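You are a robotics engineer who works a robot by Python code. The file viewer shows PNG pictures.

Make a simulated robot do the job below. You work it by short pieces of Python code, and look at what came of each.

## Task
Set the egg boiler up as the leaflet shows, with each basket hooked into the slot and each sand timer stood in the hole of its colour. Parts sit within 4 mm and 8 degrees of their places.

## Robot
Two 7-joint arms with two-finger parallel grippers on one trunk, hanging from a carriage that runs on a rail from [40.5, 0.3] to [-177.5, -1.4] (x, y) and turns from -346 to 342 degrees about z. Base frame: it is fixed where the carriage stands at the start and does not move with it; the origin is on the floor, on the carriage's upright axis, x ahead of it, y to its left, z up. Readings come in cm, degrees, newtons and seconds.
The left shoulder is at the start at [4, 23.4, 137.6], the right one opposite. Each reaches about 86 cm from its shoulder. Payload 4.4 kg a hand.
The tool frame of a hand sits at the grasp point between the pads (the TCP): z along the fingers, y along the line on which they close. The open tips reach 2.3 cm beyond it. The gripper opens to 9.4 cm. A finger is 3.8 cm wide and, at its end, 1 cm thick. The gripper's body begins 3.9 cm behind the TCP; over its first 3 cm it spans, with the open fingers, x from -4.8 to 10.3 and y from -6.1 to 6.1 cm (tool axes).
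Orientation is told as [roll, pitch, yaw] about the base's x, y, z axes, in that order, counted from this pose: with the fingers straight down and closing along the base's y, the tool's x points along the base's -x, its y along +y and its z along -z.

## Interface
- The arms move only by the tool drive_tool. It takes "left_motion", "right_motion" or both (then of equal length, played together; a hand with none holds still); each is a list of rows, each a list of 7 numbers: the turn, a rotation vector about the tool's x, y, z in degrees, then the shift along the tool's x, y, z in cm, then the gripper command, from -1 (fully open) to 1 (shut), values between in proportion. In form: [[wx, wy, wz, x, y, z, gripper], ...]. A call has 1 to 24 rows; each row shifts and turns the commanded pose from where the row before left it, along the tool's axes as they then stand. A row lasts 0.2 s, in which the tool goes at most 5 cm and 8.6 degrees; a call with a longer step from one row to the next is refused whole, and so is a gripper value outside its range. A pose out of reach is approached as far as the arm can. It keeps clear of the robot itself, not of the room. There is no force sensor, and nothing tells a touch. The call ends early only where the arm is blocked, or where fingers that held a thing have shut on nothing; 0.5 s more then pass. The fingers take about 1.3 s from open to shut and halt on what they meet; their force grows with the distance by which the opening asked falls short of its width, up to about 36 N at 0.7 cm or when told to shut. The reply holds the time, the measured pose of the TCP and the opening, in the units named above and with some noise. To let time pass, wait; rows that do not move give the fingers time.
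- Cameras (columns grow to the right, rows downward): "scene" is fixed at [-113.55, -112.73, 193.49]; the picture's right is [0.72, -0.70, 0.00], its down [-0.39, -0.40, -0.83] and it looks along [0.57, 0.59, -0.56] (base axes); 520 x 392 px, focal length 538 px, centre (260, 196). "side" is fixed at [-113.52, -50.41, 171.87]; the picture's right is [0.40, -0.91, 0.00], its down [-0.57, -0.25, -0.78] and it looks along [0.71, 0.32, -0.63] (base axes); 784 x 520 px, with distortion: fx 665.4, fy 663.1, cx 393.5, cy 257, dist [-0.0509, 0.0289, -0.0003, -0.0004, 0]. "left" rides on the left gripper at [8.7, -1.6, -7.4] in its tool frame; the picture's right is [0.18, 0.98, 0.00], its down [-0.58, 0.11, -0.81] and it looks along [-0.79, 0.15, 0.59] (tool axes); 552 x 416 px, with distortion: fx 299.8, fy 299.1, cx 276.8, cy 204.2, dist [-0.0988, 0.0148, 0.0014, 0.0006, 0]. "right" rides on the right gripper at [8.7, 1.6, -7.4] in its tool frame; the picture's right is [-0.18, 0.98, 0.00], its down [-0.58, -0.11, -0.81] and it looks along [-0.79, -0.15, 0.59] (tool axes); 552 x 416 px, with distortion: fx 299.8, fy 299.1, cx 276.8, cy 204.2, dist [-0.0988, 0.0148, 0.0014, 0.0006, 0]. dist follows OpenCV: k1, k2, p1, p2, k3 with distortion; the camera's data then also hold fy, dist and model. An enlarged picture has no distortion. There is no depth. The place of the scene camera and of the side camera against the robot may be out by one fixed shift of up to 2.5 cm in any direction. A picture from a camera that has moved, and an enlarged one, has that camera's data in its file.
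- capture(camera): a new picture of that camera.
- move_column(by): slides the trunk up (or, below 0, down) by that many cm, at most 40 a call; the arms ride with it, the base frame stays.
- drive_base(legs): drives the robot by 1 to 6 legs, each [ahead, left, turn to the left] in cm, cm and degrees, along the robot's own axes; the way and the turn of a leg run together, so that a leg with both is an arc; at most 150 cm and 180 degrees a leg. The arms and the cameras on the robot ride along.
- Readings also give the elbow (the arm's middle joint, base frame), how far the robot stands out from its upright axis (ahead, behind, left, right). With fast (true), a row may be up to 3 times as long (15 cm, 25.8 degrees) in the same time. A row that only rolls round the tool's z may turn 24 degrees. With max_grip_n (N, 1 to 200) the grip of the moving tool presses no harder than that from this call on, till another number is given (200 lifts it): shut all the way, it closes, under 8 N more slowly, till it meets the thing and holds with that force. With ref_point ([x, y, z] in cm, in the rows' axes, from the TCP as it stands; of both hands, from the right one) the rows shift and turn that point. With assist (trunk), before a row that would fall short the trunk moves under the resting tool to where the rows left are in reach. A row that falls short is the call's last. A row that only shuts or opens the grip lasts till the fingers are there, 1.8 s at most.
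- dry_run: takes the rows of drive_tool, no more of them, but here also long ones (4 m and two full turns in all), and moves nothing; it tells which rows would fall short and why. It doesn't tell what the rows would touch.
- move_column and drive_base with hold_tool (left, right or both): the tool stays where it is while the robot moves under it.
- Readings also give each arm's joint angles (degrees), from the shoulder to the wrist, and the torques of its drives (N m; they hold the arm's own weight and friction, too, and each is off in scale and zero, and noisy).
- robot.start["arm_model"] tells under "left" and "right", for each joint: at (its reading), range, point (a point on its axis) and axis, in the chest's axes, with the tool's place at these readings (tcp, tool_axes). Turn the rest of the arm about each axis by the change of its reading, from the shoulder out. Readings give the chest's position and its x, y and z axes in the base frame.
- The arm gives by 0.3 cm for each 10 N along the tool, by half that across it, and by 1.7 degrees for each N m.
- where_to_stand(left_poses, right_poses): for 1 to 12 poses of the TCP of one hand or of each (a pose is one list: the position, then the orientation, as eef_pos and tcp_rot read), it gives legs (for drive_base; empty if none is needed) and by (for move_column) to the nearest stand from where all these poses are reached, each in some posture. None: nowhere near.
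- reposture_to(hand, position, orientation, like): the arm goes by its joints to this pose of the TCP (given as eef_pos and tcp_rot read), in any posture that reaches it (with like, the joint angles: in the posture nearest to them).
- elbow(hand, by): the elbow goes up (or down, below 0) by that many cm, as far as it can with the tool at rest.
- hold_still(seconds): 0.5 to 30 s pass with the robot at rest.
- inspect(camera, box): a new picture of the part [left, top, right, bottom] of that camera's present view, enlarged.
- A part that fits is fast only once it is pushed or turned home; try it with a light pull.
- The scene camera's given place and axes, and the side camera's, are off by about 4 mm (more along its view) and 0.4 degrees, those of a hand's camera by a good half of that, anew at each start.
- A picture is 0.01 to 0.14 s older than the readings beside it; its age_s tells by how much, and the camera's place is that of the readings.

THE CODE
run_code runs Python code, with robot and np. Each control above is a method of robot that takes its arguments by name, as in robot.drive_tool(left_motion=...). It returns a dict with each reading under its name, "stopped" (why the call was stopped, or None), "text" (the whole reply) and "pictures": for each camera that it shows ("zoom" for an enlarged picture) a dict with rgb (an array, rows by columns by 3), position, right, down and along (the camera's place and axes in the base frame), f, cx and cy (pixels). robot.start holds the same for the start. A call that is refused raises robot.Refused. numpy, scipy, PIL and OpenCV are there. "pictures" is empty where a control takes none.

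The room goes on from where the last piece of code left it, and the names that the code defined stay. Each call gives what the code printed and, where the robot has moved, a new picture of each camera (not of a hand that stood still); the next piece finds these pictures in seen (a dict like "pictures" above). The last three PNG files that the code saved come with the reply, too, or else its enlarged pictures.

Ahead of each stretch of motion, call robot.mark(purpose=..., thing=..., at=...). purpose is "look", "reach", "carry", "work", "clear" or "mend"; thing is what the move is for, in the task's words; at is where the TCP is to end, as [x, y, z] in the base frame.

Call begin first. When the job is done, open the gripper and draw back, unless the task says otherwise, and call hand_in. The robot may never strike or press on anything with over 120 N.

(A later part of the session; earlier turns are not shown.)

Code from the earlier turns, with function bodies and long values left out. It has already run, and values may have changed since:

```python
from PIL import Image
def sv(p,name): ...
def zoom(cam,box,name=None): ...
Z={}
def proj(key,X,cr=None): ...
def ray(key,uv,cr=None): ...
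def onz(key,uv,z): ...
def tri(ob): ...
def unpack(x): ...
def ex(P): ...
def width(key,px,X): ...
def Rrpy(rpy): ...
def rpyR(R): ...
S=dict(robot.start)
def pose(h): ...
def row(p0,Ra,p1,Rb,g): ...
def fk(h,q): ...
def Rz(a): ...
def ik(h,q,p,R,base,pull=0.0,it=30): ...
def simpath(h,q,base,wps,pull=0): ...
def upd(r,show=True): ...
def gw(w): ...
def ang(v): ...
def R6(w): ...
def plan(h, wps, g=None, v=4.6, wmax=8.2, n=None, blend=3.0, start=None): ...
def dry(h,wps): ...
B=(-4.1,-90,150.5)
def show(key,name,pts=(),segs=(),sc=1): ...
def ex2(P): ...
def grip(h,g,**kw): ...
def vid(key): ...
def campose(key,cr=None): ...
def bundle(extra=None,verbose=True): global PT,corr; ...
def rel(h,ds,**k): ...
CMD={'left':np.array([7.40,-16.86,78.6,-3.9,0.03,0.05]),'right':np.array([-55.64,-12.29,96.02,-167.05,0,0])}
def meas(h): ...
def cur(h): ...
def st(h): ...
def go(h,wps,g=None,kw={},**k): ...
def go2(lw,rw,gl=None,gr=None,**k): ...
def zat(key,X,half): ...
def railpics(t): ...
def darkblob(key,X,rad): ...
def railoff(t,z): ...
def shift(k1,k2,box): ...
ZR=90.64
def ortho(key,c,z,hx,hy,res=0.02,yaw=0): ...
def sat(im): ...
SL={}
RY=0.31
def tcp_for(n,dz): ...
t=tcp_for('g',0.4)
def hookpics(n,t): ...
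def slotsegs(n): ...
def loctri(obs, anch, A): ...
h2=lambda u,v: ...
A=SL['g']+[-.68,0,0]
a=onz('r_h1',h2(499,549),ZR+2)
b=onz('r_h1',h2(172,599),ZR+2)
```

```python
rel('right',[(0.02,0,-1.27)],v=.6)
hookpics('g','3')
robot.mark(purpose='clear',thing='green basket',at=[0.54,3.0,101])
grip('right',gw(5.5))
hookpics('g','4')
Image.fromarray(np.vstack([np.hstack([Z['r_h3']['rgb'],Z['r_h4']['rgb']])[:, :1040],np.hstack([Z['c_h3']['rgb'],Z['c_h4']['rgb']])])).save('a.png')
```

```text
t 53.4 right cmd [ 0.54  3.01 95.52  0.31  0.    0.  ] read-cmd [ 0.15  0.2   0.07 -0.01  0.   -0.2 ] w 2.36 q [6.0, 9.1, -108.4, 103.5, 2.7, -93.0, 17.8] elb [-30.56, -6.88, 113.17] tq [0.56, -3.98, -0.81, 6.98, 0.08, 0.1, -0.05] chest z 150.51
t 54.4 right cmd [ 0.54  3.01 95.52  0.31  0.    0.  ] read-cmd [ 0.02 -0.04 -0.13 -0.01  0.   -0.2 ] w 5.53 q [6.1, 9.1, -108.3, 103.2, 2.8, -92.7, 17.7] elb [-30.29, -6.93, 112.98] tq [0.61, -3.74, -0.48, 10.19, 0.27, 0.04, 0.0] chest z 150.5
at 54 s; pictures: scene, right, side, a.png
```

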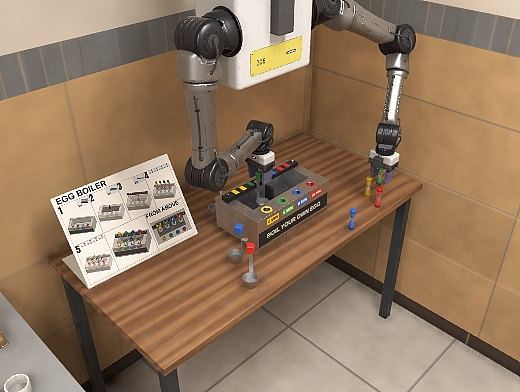

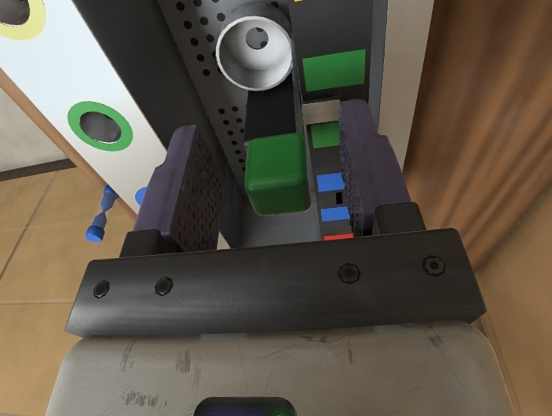

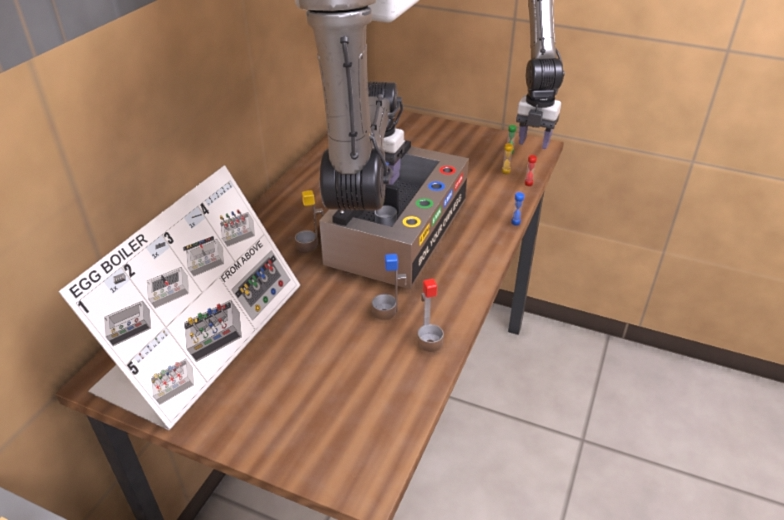

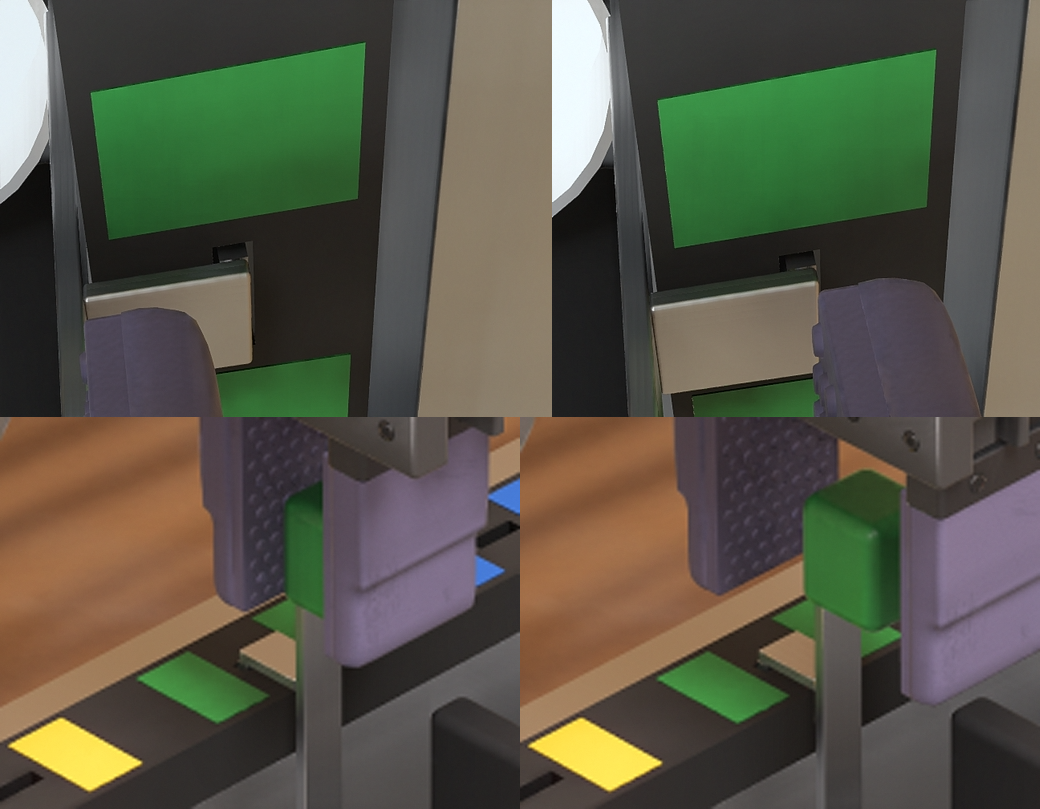

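```python
for n,k,cu,cup,hk in [('g','s_g',(386,113),(360,345),(501,219.5)),('g','c_g',(243,106),(244,254),(299.5,188.5)),('b','s_br',(299,60),(263,258),(373,127)),('b','c_br',(217,51),(195,189),(267.5,111)),('r','s_br',(490,188),(493.5,412),None),('r','c_br',(282.5,158),(282,322),None),('y','s_y',(263.5,108),(247,340),(349,177))]:
    c=onz(k,cu,89.22);u=onz(k,cup,78.72)
    print(n,k,c,u,round(ang(c-u),1),round(ang(onz(k,hk,85.56)-u),1) if hk else '')
print('blue hook edge',ang(onz('s_b2',(540,358),85.56)-onz('s_b2',(425,364),85.56)),'green',ang(onz('s_g2',(535,409),85.56)-onz('s_g2',(411,387),85.56)),'yellow',ang(onz('s_y',(352,186),85.56)-onz('s_y',(305,192),85.56)))
CMD['right'][:3]+=[0.08,0.12,-0.05]
OKP=CMD['right'][:3]-SL['g']+[-0.01,0,0.12]; print(OKP)
robot.mark(purpose='reach',thing='red basket',at=[-24.91,-18.87,90.2])
c=cur('right')
W=[(c[0],c[1],102,c[3]),(-24.91,-18.87,98,-49.5),(-24.91,-18.87,90.2,-49.5)]
print(dry('right',W))
go('right',W,v=4,blend=3)
Z['r_6']=zoom('right',[170,0,400,230])
Image.fromarray(np.hstack([Z['r_2']['rgb'],Z['r_6']['rgb']])).save('a.png')
```

```text
g s_g [-55.24 -12.03  89.22] [-55.59 -10.54  78.72] -76.7 -78.1
g c_g [-55.23 -12.02  89.22] [-55.54 -10.51  78.72] -78.6 -78.2
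b s_br [-20.87  -9.23  89.22] [-21.61  -7.9   78.72] -61.1 -61.8
b c_br [-20.91  -9.21  89.22] [-21.82  -7.86  78.72] -56.1 -60.0
r s_br [-24.9  -18.87  89.22] [-26.04 -19.85  78.72] 40.7 
r c_br [-24.89 -18.84  89.22] [-26.12 -19.89  78.72] 40.3 
y s_y [-7.81 16.54 89.22] [-8.74 17.71 78.72] -51.4 -51.0
blue hook edge -61.72995853289843 green -78.38946004155072 yellow -53.56902138654046
[-0.06 -2.87  4.95]
every row is in reach
t 57.4 right cmd [-24.91 -18.87  90.2  -49.5    0.     0.  ] read-cmd [-0.04 -0.23 -0.01  0.3   0.2   0.1 ] w 5.53 q [12.0, 45.2, -80.9, 107.1, 20.6, -65.1, 33.3] elb [-51.93, -10.37, 122.78] tq [8.84, 5.7, 2.25, 8.21, 0.19, 0.04, -0.02] chest z 150.56
at 57 s; pictures: scene, right, side, a.png
```

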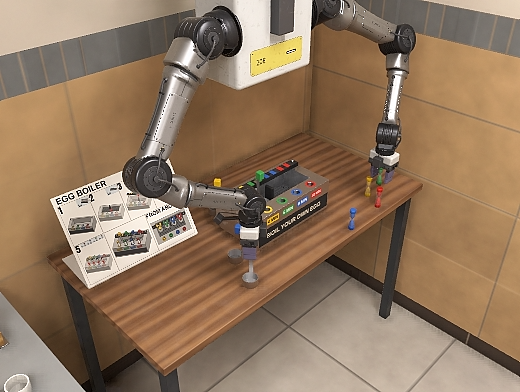

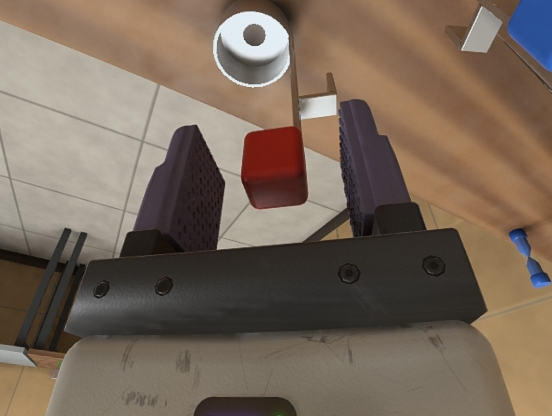

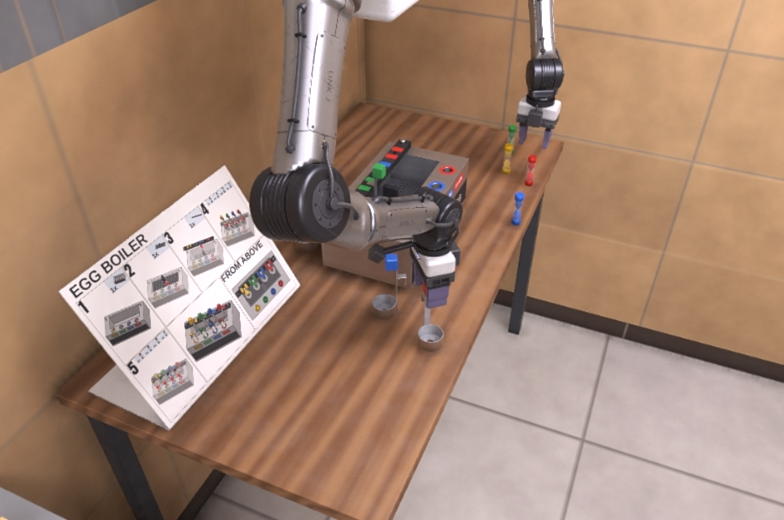

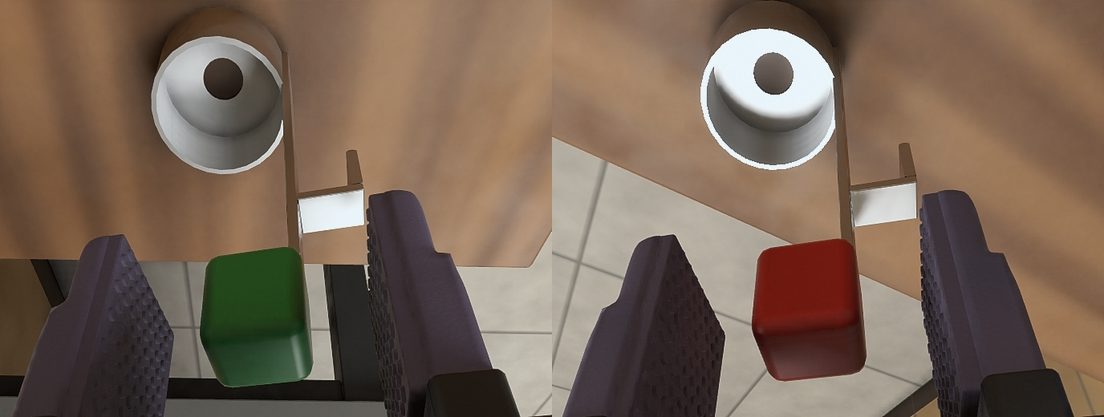

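```python
grip('right',1,max_grip_n=20)
def carry_basket(n,W0,dx,tag,zc=106.5):
    f=SL[n]+OKP+[dx,0,0]
    robot.mark(purpose='carry',thing={'r':'red','b':'blue','y':'yellow'}[n]+' basket',at=[float(v) for v in f])
    W=W0+[(f[0],f[1]-1.3,zc,RY)]; W2=[(f[0],f[1]-1.3,f[2]+3.7,RY),(f[0],f[1]-0.1,f[2]+1.85,RY)]
    d=dry('right',W+W2); print(d); assert d.startswith('every')
    go('right',W,blend=6,wmax=8.5)
    go('right',W2,v=2.5,blend=1.5)
    hookpics(n,tag)
    for k,fn in(('r_h'+tag,'a.png'),('c_h'+tag,'c.png')): show(k,fn,sc=2)
carry_basket('r',[(-24.91,-18.87,92,-49.5),(-23.5,-19,106.5,-42)],0.2,'5')
```

```text
t 59.5 right cmd [-24.91 -18.87  90.2  -49.5    0.     0.  ] read-cmd [-0.03 -0.19  0.02 -0.3   0.1   0.1 ] w 2.34 q [11.8, 45.2, -80.7, 107.2, 20.5, -65.2, 33.7] elb [-51.99, -10.23, 122.89] tq [8.61, 5.6, 2.89, 7.13, 0.2, 0.07, -0.11] chest z 150.55
right hand would fall short: row 3, 4, 5 (row 3: the arm would meet the robot's body; short by 3.7 cm and 4.0 degrees; no clear posture reaches the last pose from here; it does with the tool turned by [11.0, -11.0, 0.0] degrees about the base axes; with assist the robot looks for a place from which the rows are in reach)
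Traceback (most recent call last):
  File "code44", line 12, in <module>
    carry_basket('r',[(-24.91,-18.87,92,-49.5),(-23.5,-19,106.5,-42)],0.2,'5')
    ~~~~~~~~~~~~^^^^^^^^^^^^^^^^^^^^^^^^^^^^^^^^^^^^^^^^^^^^^^^^^^^^^^^^^^^^^^
  File "code44", line 7, in carry_basket
    d=dry('right',W+W2); print(d); assert d.startswith('every')
                                          ~~~~~~~~~~~~^^^^^^^^^
AssertionError
at 60 s; pictures: scene, right, side
```

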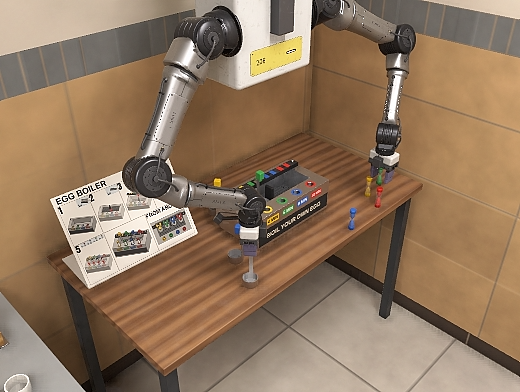

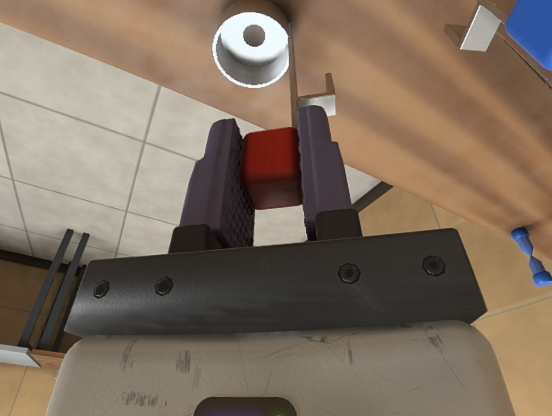

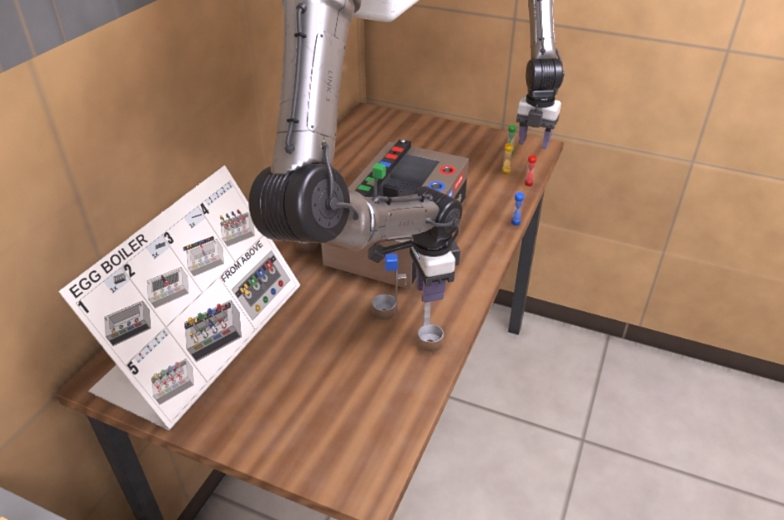

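```python
print(tri([('l0',217,112),('s_t',315,40)]),onz('s0',(784,388),0),onz('s0',(540,318),0))
Z['l_8']=robot.capture(camera='left')['pictures']['left']
f=SL['r']+OKP+[.2,0,0]
print(robot.where_to_stand(right_poses=[[float(f[0]),1.9,106.5,0,0,0],[float(f[0]),3.2,95.5,0,0,0]])['text'])
for x0 in(1.5,):
    b=(x0,-90,150.5)
    simpath('left',ik('left',S['left_joint angles'],CMD['left'][:3],R6(CMD['left']),b)[0],b,[(38,-22.7,83.5,-180),(36,-21,99,-180),(15.8,-7.4,99,-180),(15.8,-7.4,94,-180),(19.7,-24.3,83.5,-180),(8.3,-7.4,99,-180),(40,-13.5,99,-180),(52,-13.5,92,-180),(52,-13.5,83.5,-180),(52,-13.5,88,-180),(40,-6,99,-180),(0.8,-7.5,104,-180),(41.4,-15.5,95,-180),(41.4,-15.5,83.5,-180),(-6.7,-7.5,99,-180)])
    simpath('right',S['right_joint angles'],b,[(-18,-19,106.5,-42),(15.8,1.9,106.5,0),(15.8,3.2,95.5,0)])
simpath('right',S['right_joint angles'],B,[(-23.5,-19,106.5,-42),(12,1.9,106.5,0)]);
```

```text
[70.46 -6.39 73.78] [  70.11 -111.8     0.  ] [ 70.4  -28.49   0.  ]
legs: [[-0.08, 6.64, 0.0]]
by: 0.0
left (38, -22.7, 83.5, -180) q [  48.   45. -135.   86. -156.   27. -172.] err 49.1 elbow [ 50. -23. 130.] max [ 56. -14.]
left (36, -21, 99, -180) q [  70.   59. -146.  120. -156.   43. -172.] err 0.0 elbow [ 56. -23. 141.] max [ 56. -23.]
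left (15.8, -7.4, 99, -180) q [  45.   28. -137.  128. -164.   78. -142.] err 0.8 elbow [ 41. -26. 125.] max [ 55. -23.]
left (15.8, -7.4, 94, -180) q [  46.   22. -143.  118. -164.   70. -135.] err 0.6 elbow [ 37. -28. 124.] max [ 39. -27.]
left (19.7, -24.3, 83.5, -180) q [  54.   19. -145.   88. -150.   37. -150.] err 0.1 elbow [ 36. -32. 127.] max [ 38. -29.]
left (8.3, -7.4, 99, -180) q [  48.   11. -138.  123. -156.   79. -131.] err 0.0 elbow [ 30. -30. 124.] max [ 36. -30.]
left (40, -13.5, 99, -180) q [  60.   71. -143.  122. -164.   43. -172.] err 1.7 elbow [ 60. -15. 141.] max [ 60. -15.]
left (52, -13.5, 92, -180) q [  52.   71. -140.   97. -164.   19. -172.] err 0.7 elbow [ 60. -14. 140.] max [ 60. -14.]
left (52, -13.5, 83.5, -180) q [  31.   61. -122.   78. -164.   13. -172.] err 0.5 elbow [ 56. -13. 132.] max [ 59. -13.]
left (52, -13.5, 88, -180) q [  40.   67. -129.   89. -164.   17. -172.] err 0.4 elbow [ 58. -13. 136.] max [ 58. -13.]
left (40, -6, 99, -180) q [  23.   78. -112.  125. -164.   47. -172.] err 2.8 elbow [ 61.  -7. 140.] max [61. -7.]
left (0.8, -7.5, 104, -180) q [  34.   11. -116.  123. -154.   98. -148.] err 3.2 elbow [ 29. -24. 119.] max [60. -8.]
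left (41.4, -15.5, 95, -180) q [  57.   66. -140.  113. -164.   37. -172.] err 0.8 elbow [ 58. -17. 139.] max [ 58. -16.]
left (41.4, -15.5, 83.5, -180) q [  35.   54. -124.   88. -164.   28. -172.] err 0.4 elbow [ 54. -16. 130.] max [ 57. -16.]
left (-6.7, -7.5, 99, -180) q [  26.    3. -110.  105. -157.   93. -156.] err 0.8 elbow [ 24. -19. 116.] max [ 54. -16.]
right (-18, -19, 106.5, -42) q [ 19.  53. -79. 137.  27. -88.  33.] err 0.0 elbow [-50. -13. 127.] max [-47. -11.]
right (15.8, 1.9, 106.5, 0) q [  10.   -8. -107.  106.   13. -110.   22.] err 0.0 elbow [-14.  -9. 114.] max [-14.  -9.]
right (15.8, 3.2, 95.5, 0) q [   8.   -6. -111.   88.   10.  -92.   21.] err 0.0 elbow [-15.  -8. 114.] max [-14.  -8.]
right (-23.5, -19, 106.5, -42) q [ 19.  52. -79. 137.  27. -88.  33.] err 0.0 elbow [-55. -13. 127.] max [-53. -11.]
right (12, 1.9, 106.5, 0) q [  10.  -11. -107.  103.   13. -110.   22.] err 0.0 elbow [-18.  -9. 115.] max [-18.  -9.]
at 60 s; pictures: scene, side
```

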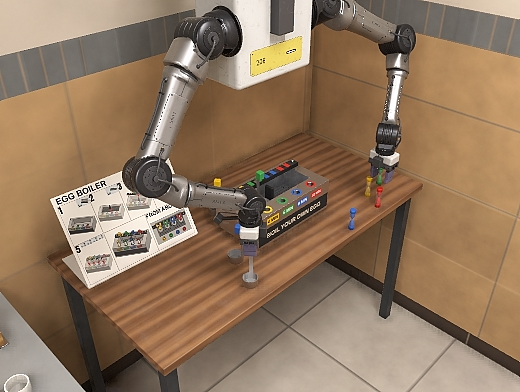

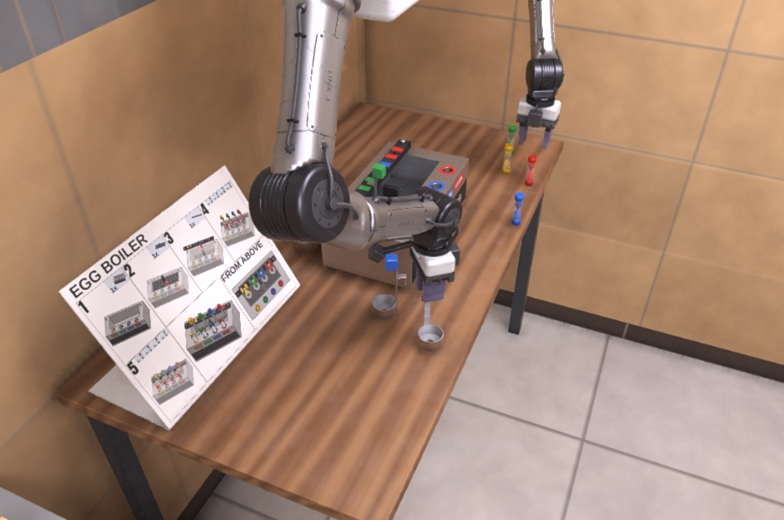

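```python
robot.mark(purpose='carry',thing='red basket',at=[float(v) for v in f])
go('right',[(-24.91,-18.87,92,-49.5),(-23.5,-19,106.5,-42)],blend=3)
x0=S['robot x, y, heading'][0]; ch0=np.array(S['chest position'])
r=upd(robot.drive_base(legs=[[-0.08,6.64,0]]),False); print(r['text'])
d=np.array(S['chest position'])-ch0; print(d)
for h in CMD: CMD[h][:2]+=d[:2]; st(h)
```

```text
t 61.1 right cmd [-23.5 -19.  106.5 -42.    0.    0. ] read-cmd [ 0.1  -0.04  0.12 -0.2  -0.1   0.2 ] w 2.34 q [19.5, 52.2, -79.6, 136.9, 27.4, -88.1, 33.7] elb [-55.3, -12.84, 126.76] tq [9.58, 5.55, 2.16, 8.43, 0.22, -0.04, -0.02] chest z 150.62
time: 62.4
left_eef_pos: [44.73, -22.58, 90.57]
left_tcp_rot: [-0.1, 0.0, -179.8]
left_width: 4.85
left_joint angles: [29.0, 65.9, -98.1, 97.3, 38.3, -36.3, -28.6]
left_joint torques: [8.37, 15.13, 4.24, 0.96, -0.08, -0.15, -0.17]
left_elbow: [58.92, -12.63, 134.34]
right_eef_pos: [-16.77, -18.92, 106.51]
right_tcp_rot: [-0.1, 0.2, -42.2]
right_width: 2.34
right_joint angles: [19.4, 52.2, -79.7, 136.9, 27.4, -88.1, 33.7]
right_joint torques: [9.79, 6.3, 3.28, 8.16, 0.26, -0.03, 0.03]
right_elbow: [-48.8, -12.61, 126.58]
trunk travel left (down, up): [-64.2, 12.8]
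robot x, y, heading: [2.65, -0.03, -89.9]
stands out: [28.0, 9.4, 63.5, 58.2]
chest position: [2.48, 0.08, 150.58]
chest axes: [[-0.0038, -1.0, 0.0], [1.0, -0.0038, 0.0002], [-0.0002, 0.0, 1.0]]
[ 6.51 -0.01 -0.04]
t 62.4 left cmd [  44.57  -22.76   90.5  -180.      0.      0.  ] read-cmd [ 0.16  0.18  0.07  0.2  -0.1   0.  ] w 4.85 q [29.0, 65.9, -98.1, 97.3, 38.3, -36.3, -28.6] elb [58.92, -12.63, 134.34] tq [8.37, 15.13, 4.24, 0.96, -0.08, -0.15, -0.17] chest z 150.58
t 62.4 right cmd [-16.99 -19.01 106.5  -42.     0.     0.  ] read-cmd [ 0.22  0.09  0.01 -0.2  -0.1   0.2 ] w 2.34 q [19.4, 52.2, -79.7, 136.9, 27.4, -88.1, 33.7] elb [-48.8, -12.61, 126.58] tq [9.79, 6.3, 3.28, 8.16, 0.26, -0.03, 0.03] chest z 150.58
at 62 s; pictures: scene, right, left, side
```

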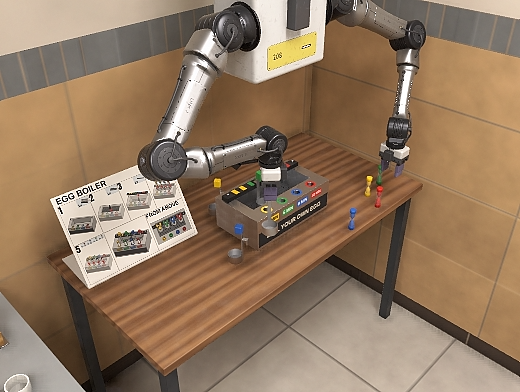

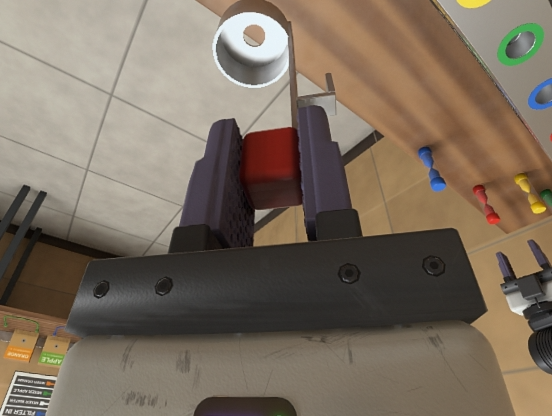

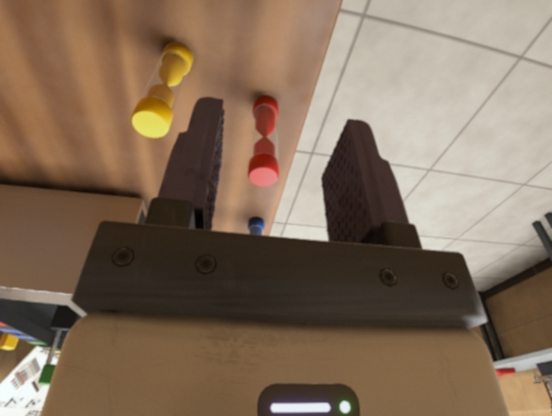

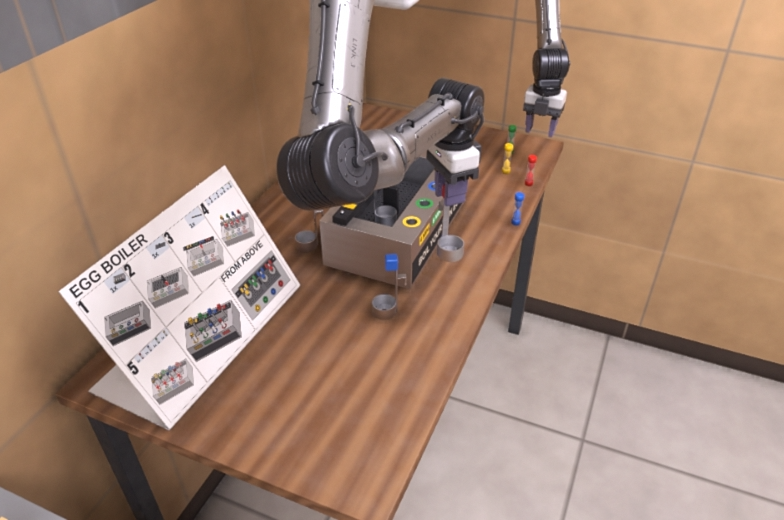

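```python
for h in CMD: CMD[h][0]+=0.15
B=(2.55,-90,150.55)
carry_basket('r',[(5,-8,106.5,-12)],0.2,'5')
```

```text
every row is in reach
t 64.9 right cmd [ 15.78   1.91 106.5    0.31   0.     0.  ] read-cmd [ 0.01 -0.03 -0.09 -0.31  0.    0.1 ] w 2.34 q [10.3, -6.8, -108.0, 107.6, 12.8, -110.5, 22.6] elb [-13.41, -9.37, 114.08] tq [2.75, -8.26, 1.56, 9.67, 0.24, 0.09, 0.03] chest z 150.6
t 66.5 right cmd [15.78  3.11 97.44  0.31  0.    0.  ] read-cmd [ 0.02 -0.06 -0.17 -0.41  0.    0.1 ] w 2.34 q [9.0, -4.9, -110.9, 93.8, 10.3, -95.2, 22.0] elb [-14.52, -8.58, 113.67] tq [0.72, -8.39, 0.96, 9.26, 0.17, 0.06, -0.1] chest z 150.58
at 66 s; pictures: scene, right, side, a.png, c.png
```

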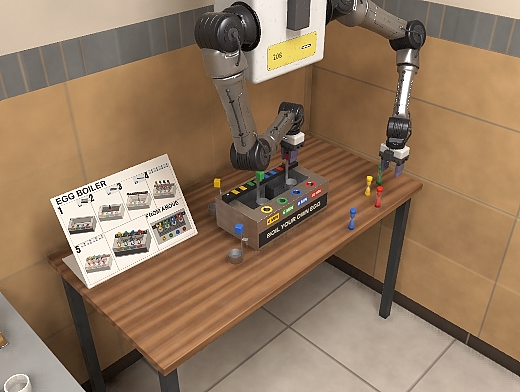

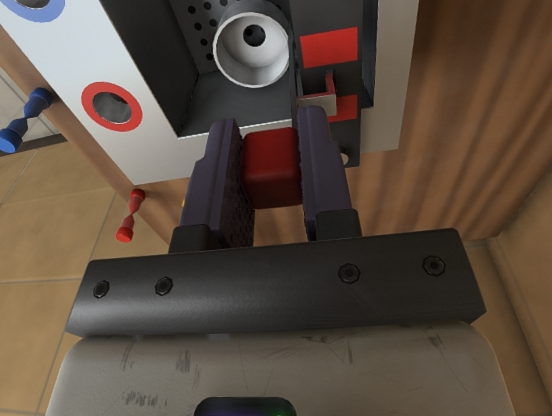

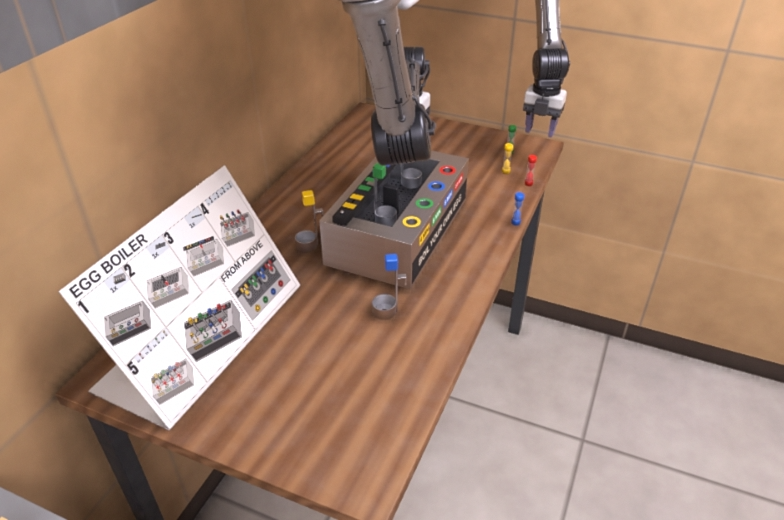

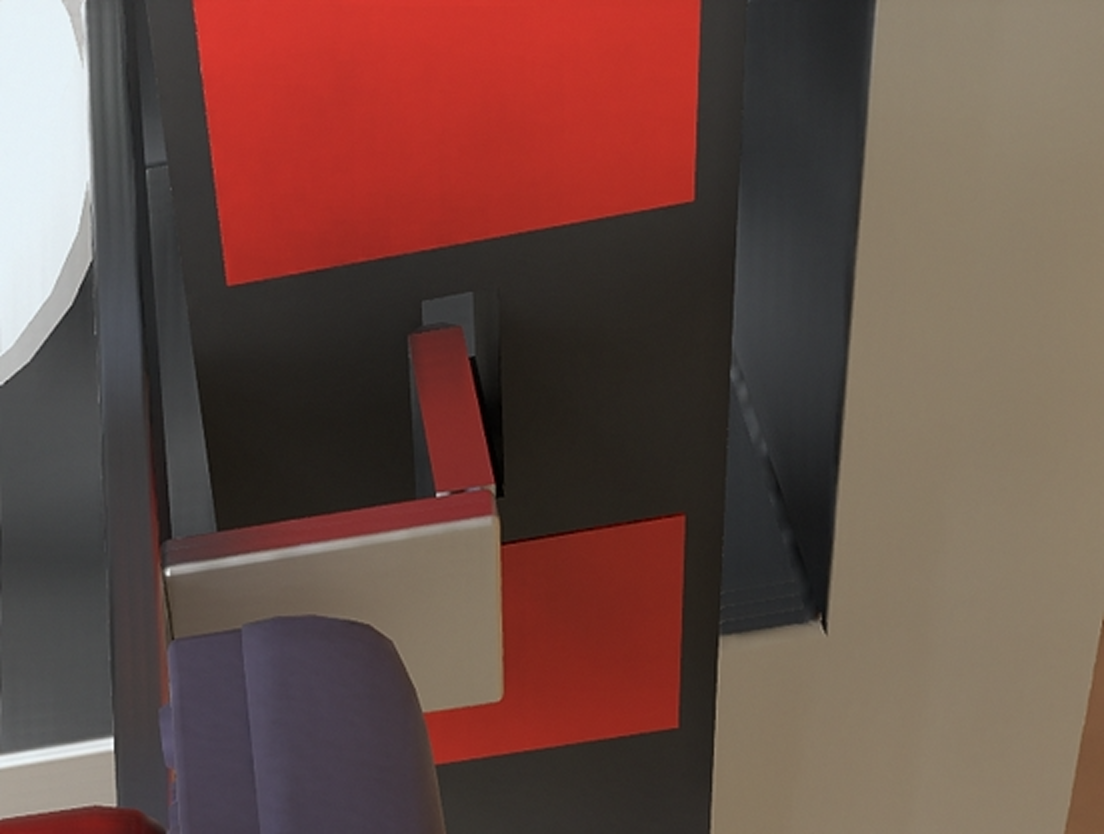

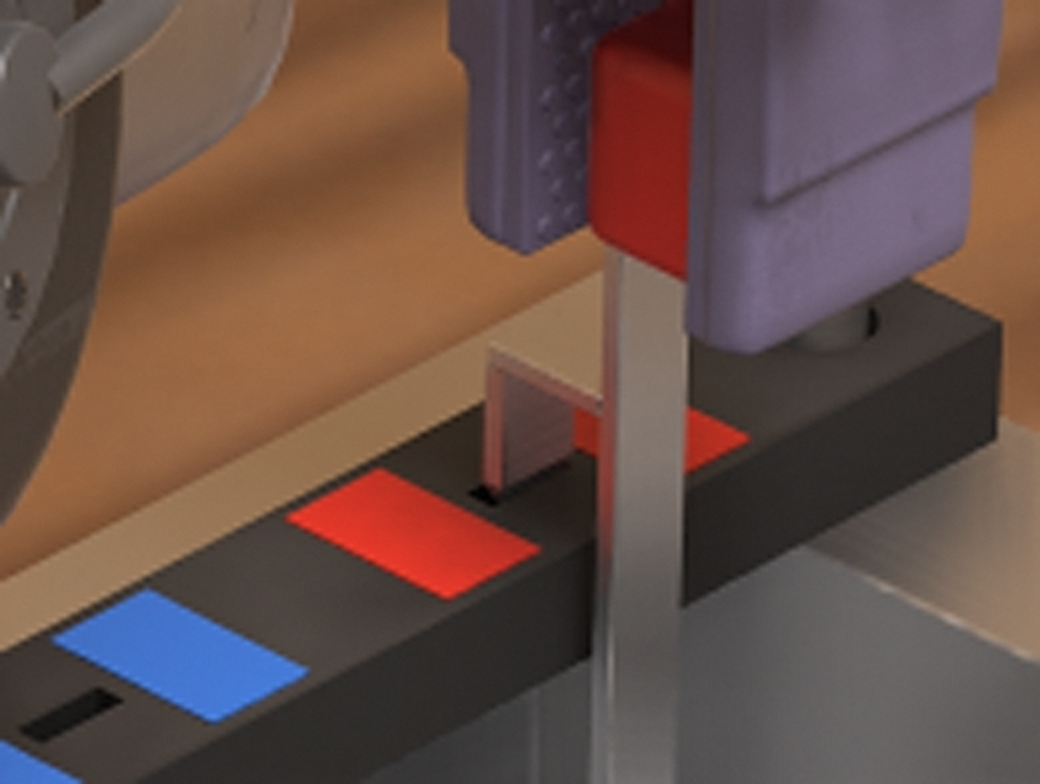

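```python
def hookoff(n,tag,hs,ht,ho,cs,ct,co):
    A=SL[n]+[-.68,0,0]
    a,ea=loctri([('r_h'+tag,h2(*ht)),('c_h'+tag,h2(*ct))],[h2(*hs),h2(*cs)],A)
    b,eb=loctri([('r_h'+tag,h2(*ho)),('c_h'+tag,h2(*co))],[h2(*hs),h2(*cs)],A)
    d=np.array([0.09-(a[0]+b[0])/2,(-a[1]+0.16-b[1])/2,b[2]]); print(a,ea,b,eb,'->',d); return d
d=hookoff('r','5',(460,295),(436,328),(497,519),(481,500),(494,489),(489,346))
assert abs(d[0])<.25 and abs(d[1])<.25
rel('right',[(d[0],d[1],-0.02),(d[0],d[1],-0.6)],v=.25,blend=.03)
hookpics('r','6')
Image.fromarray(np.hstack([Z['r_h6']['rgb'][:392],Z['c_h6']['rgb']])).save('a.png')
```

```text
[ 0.06 -0.16  0.19] [0.005, 0.005] [ 0.07 -0.03  2.07] [0.013, 0.013] -> [0.03 0.17 2.07]
t 67.8 right cmd [15.81  3.29 96.84  0.31  0.    0.  ] read-cmd [-0.03 -0.1  -0.18 -0.41  0.    0.1 ] w 2.34 q [8.8, -5.1, -111.1, 92.5, 10.1, -94.2, 21.9] elb [-14.61, -8.65, 113.79] tq [0.04, -8.43, 0.84, 9.3, 0.19, 0.11, 0.02] chest z 150.58
at 68 s; pictures: scene, right, side, a.png
```

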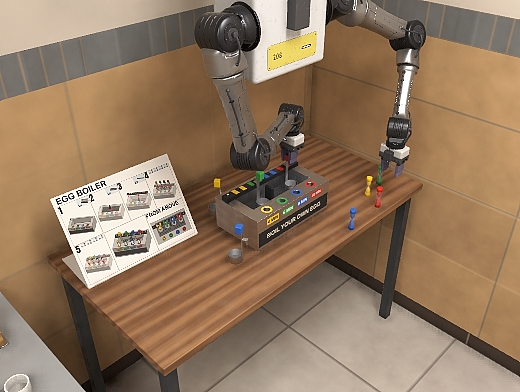

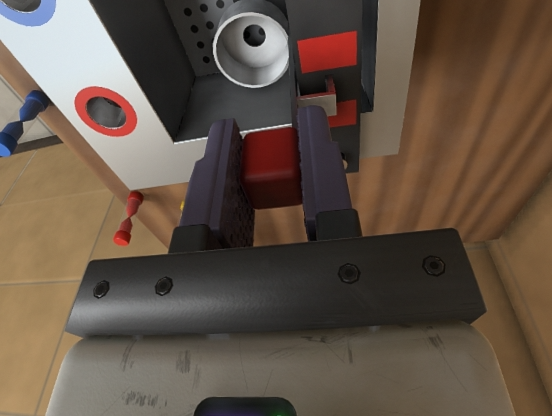

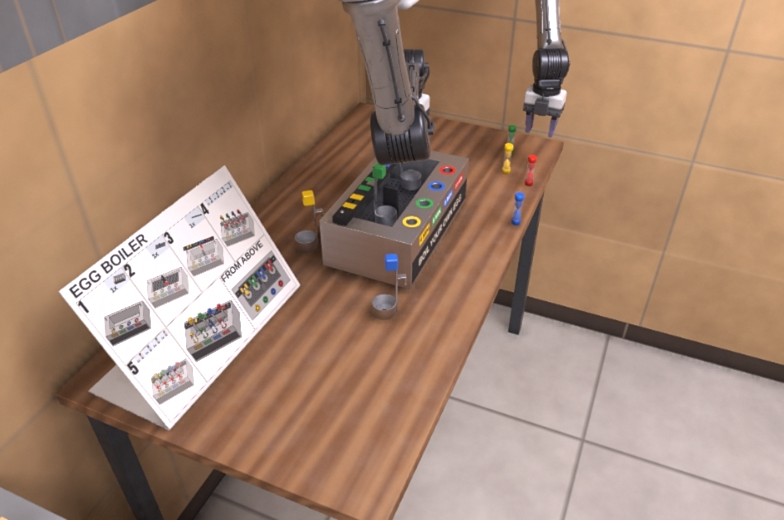

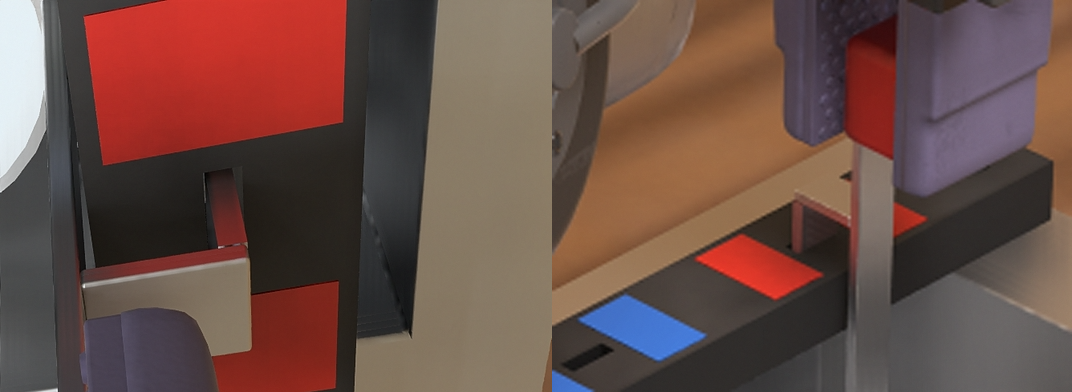

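```python
rel('right',[(0,0,-1.27)],v=.6)
robot.mark(purpose='clear',thing='red basket',at=[15.8,3.3,102])
grip('right',gw(5.5))
hookpics('r','7')
Image.fromarray(np.hstack([Z['r_h7']['rgb'][:392],Z['c_h7']['rgb']])).save('a.png')
c=cur('right')
W=[(c[0],c[1],103,c[3]),(-20.9,-9.2,100,-140),(-20.9,-9.2,95.5,-151.5),(-20.9,-9.2,90.25,-151.5)]
f=SL['b']+OKP
d=dry('right',W+[(-20.9,-9.2,92,-151.5),(-21,-19,106.5,-115),(2,-10,106.5,-35),(f[0],f[1]-1.3,106.5,RY),(f[0],f[1],95.5,RY)]); print(d,len(plan('right',W,v=4,blend=3,wmax=8.5)[0]))
if d.startswith('every'):
    robot.mark(purpose='reach',thing='blue basket',at=[-20.9,-9.2,90.25])
    go('right',W,v=4,blend=3,wmax=8.5)
    Z['r_7']=zoom('right',[170,0,400,230])
    Image.fromarray(np.hstack([Z['r_2']['rgb'],Z['r_7']['rgb']])).save('b.png')
```

```text
t 68.8 right cmd [15.81  3.29 95.57  0.31  0.    0.  ] read-cmd [-0.05 -0.1  -0.08 -0.41  0.    0.1 ] w 2.34 q [8.5, -5.1, -111.2, 90.4, 9.8, -92.3, 21.6] elb [-14.49, -8.32, 113.75] tq [0.26, -7.25, 0.33, 7.81, 0.18, 0.23, 0.04] chest z 150.59
t 70.2 right cmd [15.81  3.29 95.57  0.31  0.    0.  ] read-cmd [-0.04 -0.13 -0.1  -0.41  0.    0.2 ] w 5.55 q [8.5, -5.1, -111.2, 90.3, 9.8, -92.1, 21.6] elb [-14.74, -8.0, 113.49] tq [1.46, -7.54, 1.5, 9.56, 0.25, 0.01, -0.07] chest z 150.58
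every row is in reach 22
t 75.1 right cmd [ -20.9    -9.2    90.25 -151.5     0.      0.  ] read-cmd [-0.04  0.04 -0.12 -0.2   0.1   0.1 ] w 5.55 q [-19.7, 45.3, -54.7, 112.2, 7.1, -64.1, 124.2] elb [-45.6, 3.83, 123.35] tq [-0.85, 5.98, -0.02, 7.98, 0.2, 0.1, -0.05] chest z 150.59
at 75 s; pictures: scene, right, side, a.png, b.png
```

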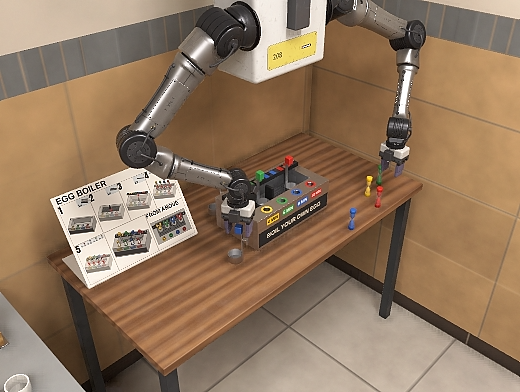

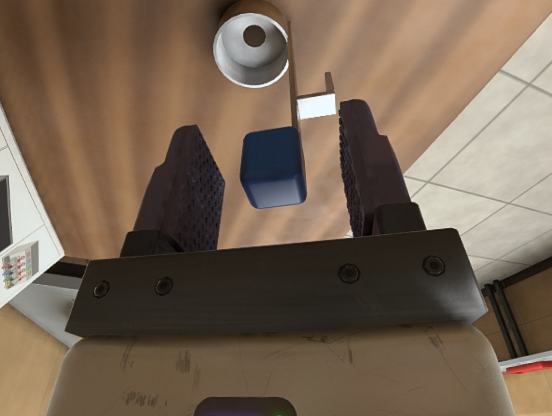

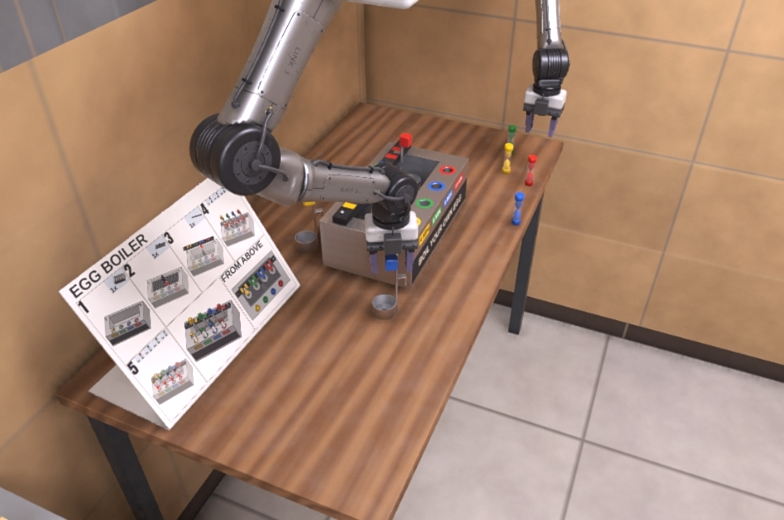

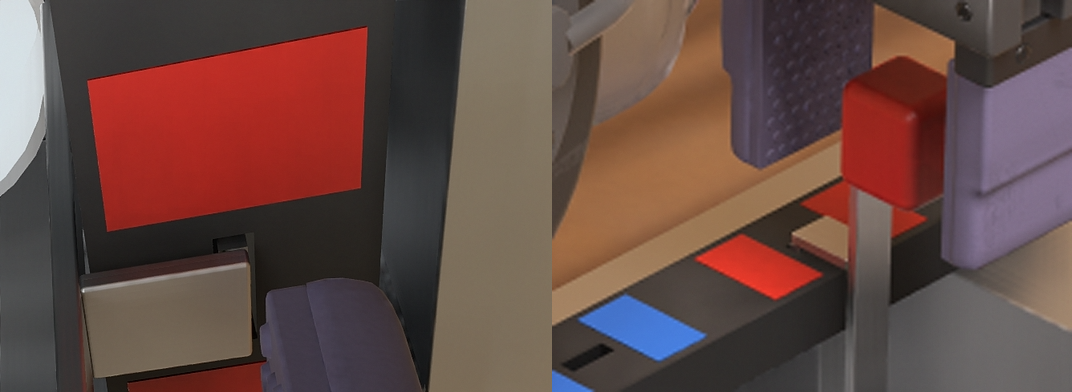

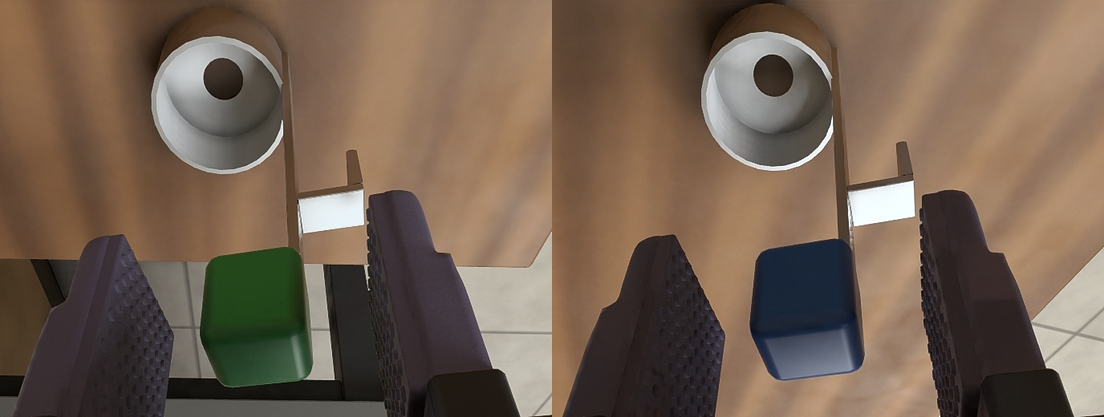

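```python
OKP=OKP+[0,0.1,0.05]
grip('right',1,max_grip_n=20)
carry_basket('b',[(-20.9,-9.2,92,-151.5),(-21,-19,106.5,-115),(2,-10,106.5,-35)],0.2,'8')
```

```text
t 77.1 right cmd [ -20.9    -9.2    90.25 -151.5     0.      0.  ] read-cmd [ 0.04 -0.03 -0.21 -0.2   0.1   0.1 ] w 2.34 q [-19.8, 45.2, -54.7, 112.2, 7.0, -64.1, 124.2] elb [-45.19, 4.09, 123.4] tq [-0.6, 6.18, 0.42, 7.73, 0.29, 0.05, -0.08] chest z 150.59
every row is in reach
t 81.5 right cmd [  8.29   1.98 106.5    0.31   0.     0.  ] read-cmd [ 0.17 -0.12 -0.16 -0.51  0.    0.  ] w 2.34 q [15.8, 2.3, -113.8, 119.6, 14.5, -110.4, 29.5] elb [-19.55, -12.77, 113.78] tq [3.26, -5.4, 1.86, 10.68, 0.27, 0.07, -0.05] chest z 150.48
t 83.1 right cmd [ 8.29  3.18 97.49  0.31  0.    0.  ] read-cmd [ 0.09 -0.11 -0.1  -0.51  0.    0.1 ] w 2.34 q [14.3, 4.0, -116.9, 105.2, 11.1, -95.0, 28.2] elb [-20.6, -11.79, 113.92] tq [1.91, -5.29, 0.89, 9.79, 0.32, -0.06, -0.08] chest z 150.53
at 83 s; pictures: scene, right, side, a.png, c.png
```

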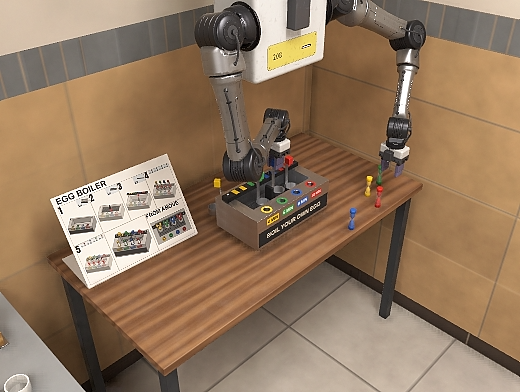

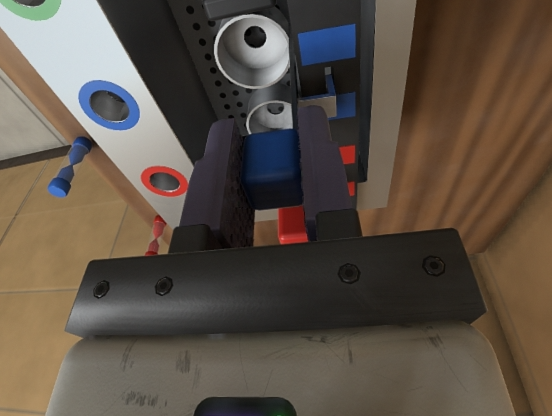

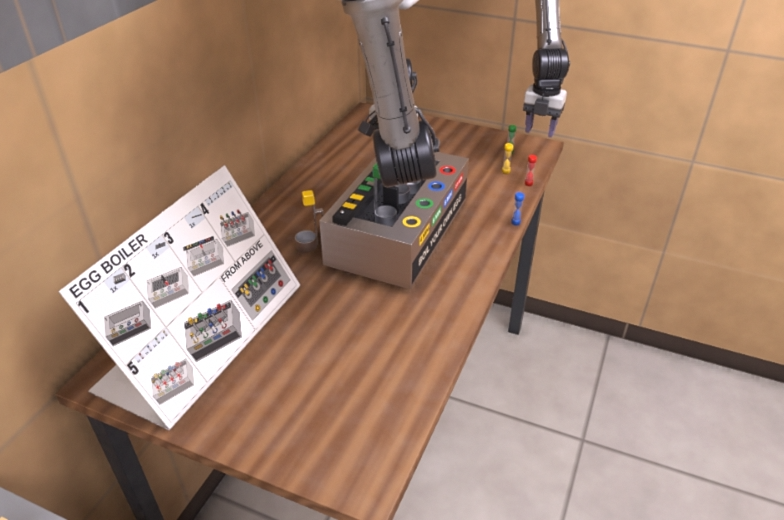

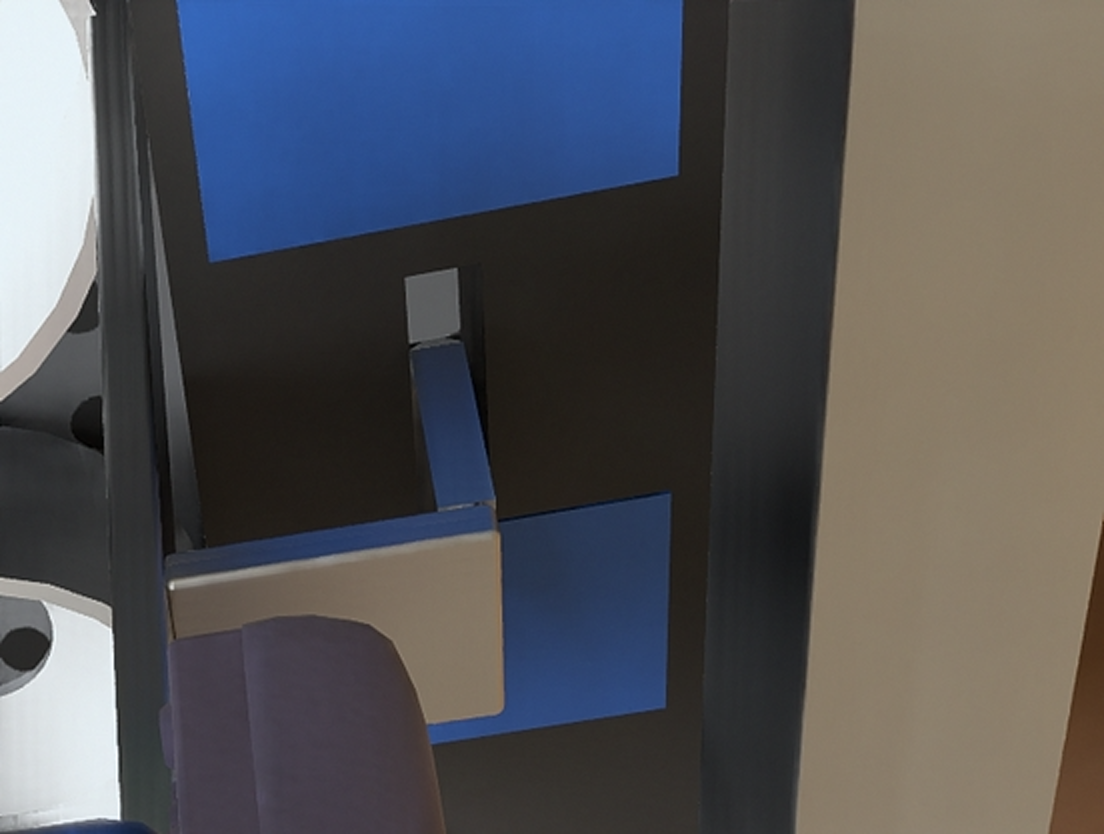

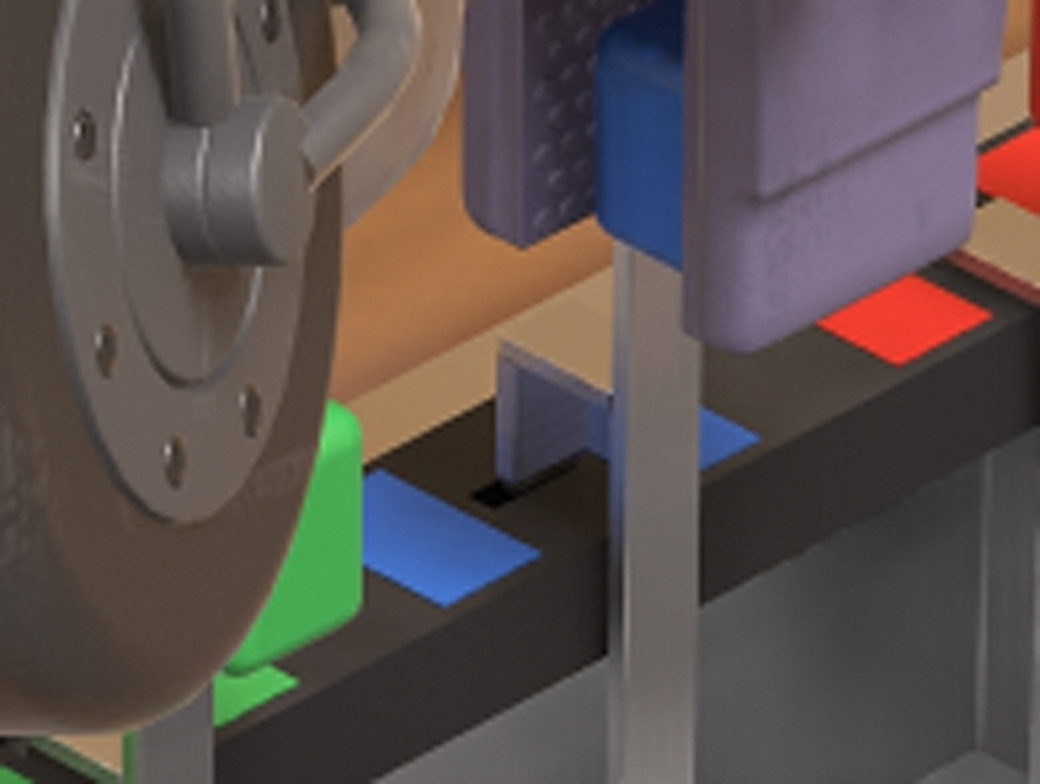

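```python
d=hookoff('b','8',(443,270),(437,342),(498,534),(481,502),(507,483),(499,337))
assert abs(d[0])<.45 and abs(d[1])<.25
rel('right',[(d[0],d[1],-0.01),(d[0],d[1],-0.6)],v=.25,blend=.03)
hookpics('b','9')
Image.fromarray(np.hstack([Z['r_h9']['rgb'][:392],Z['c_h9']['rgb']])).save('a.png')
```

```text
[ 0.36 -0.06  0.13] [0.0, 0.0] [0.37 0.07 2.03] [0.015, 0.015] -> [-0.27  0.08  2.03]
t 84.3 right cmd [ 8.02  3.25 96.89  0.31  0.    0.  ] read-cmd [-0.02 -0.06 -0.12 -0.61  0.    0.1 ] w 2.34 q [14.2, 4.4, -117.0, 104.5, 10.8, -94.1, 28.2] elb [-20.95, -11.97, 113.91] tq [1.28, -5.48, 0.8, 9.35, 0.18, 0.06, 0.02] chest z 150.53
at 84 s; pictures: scene, right, side, a.png
```

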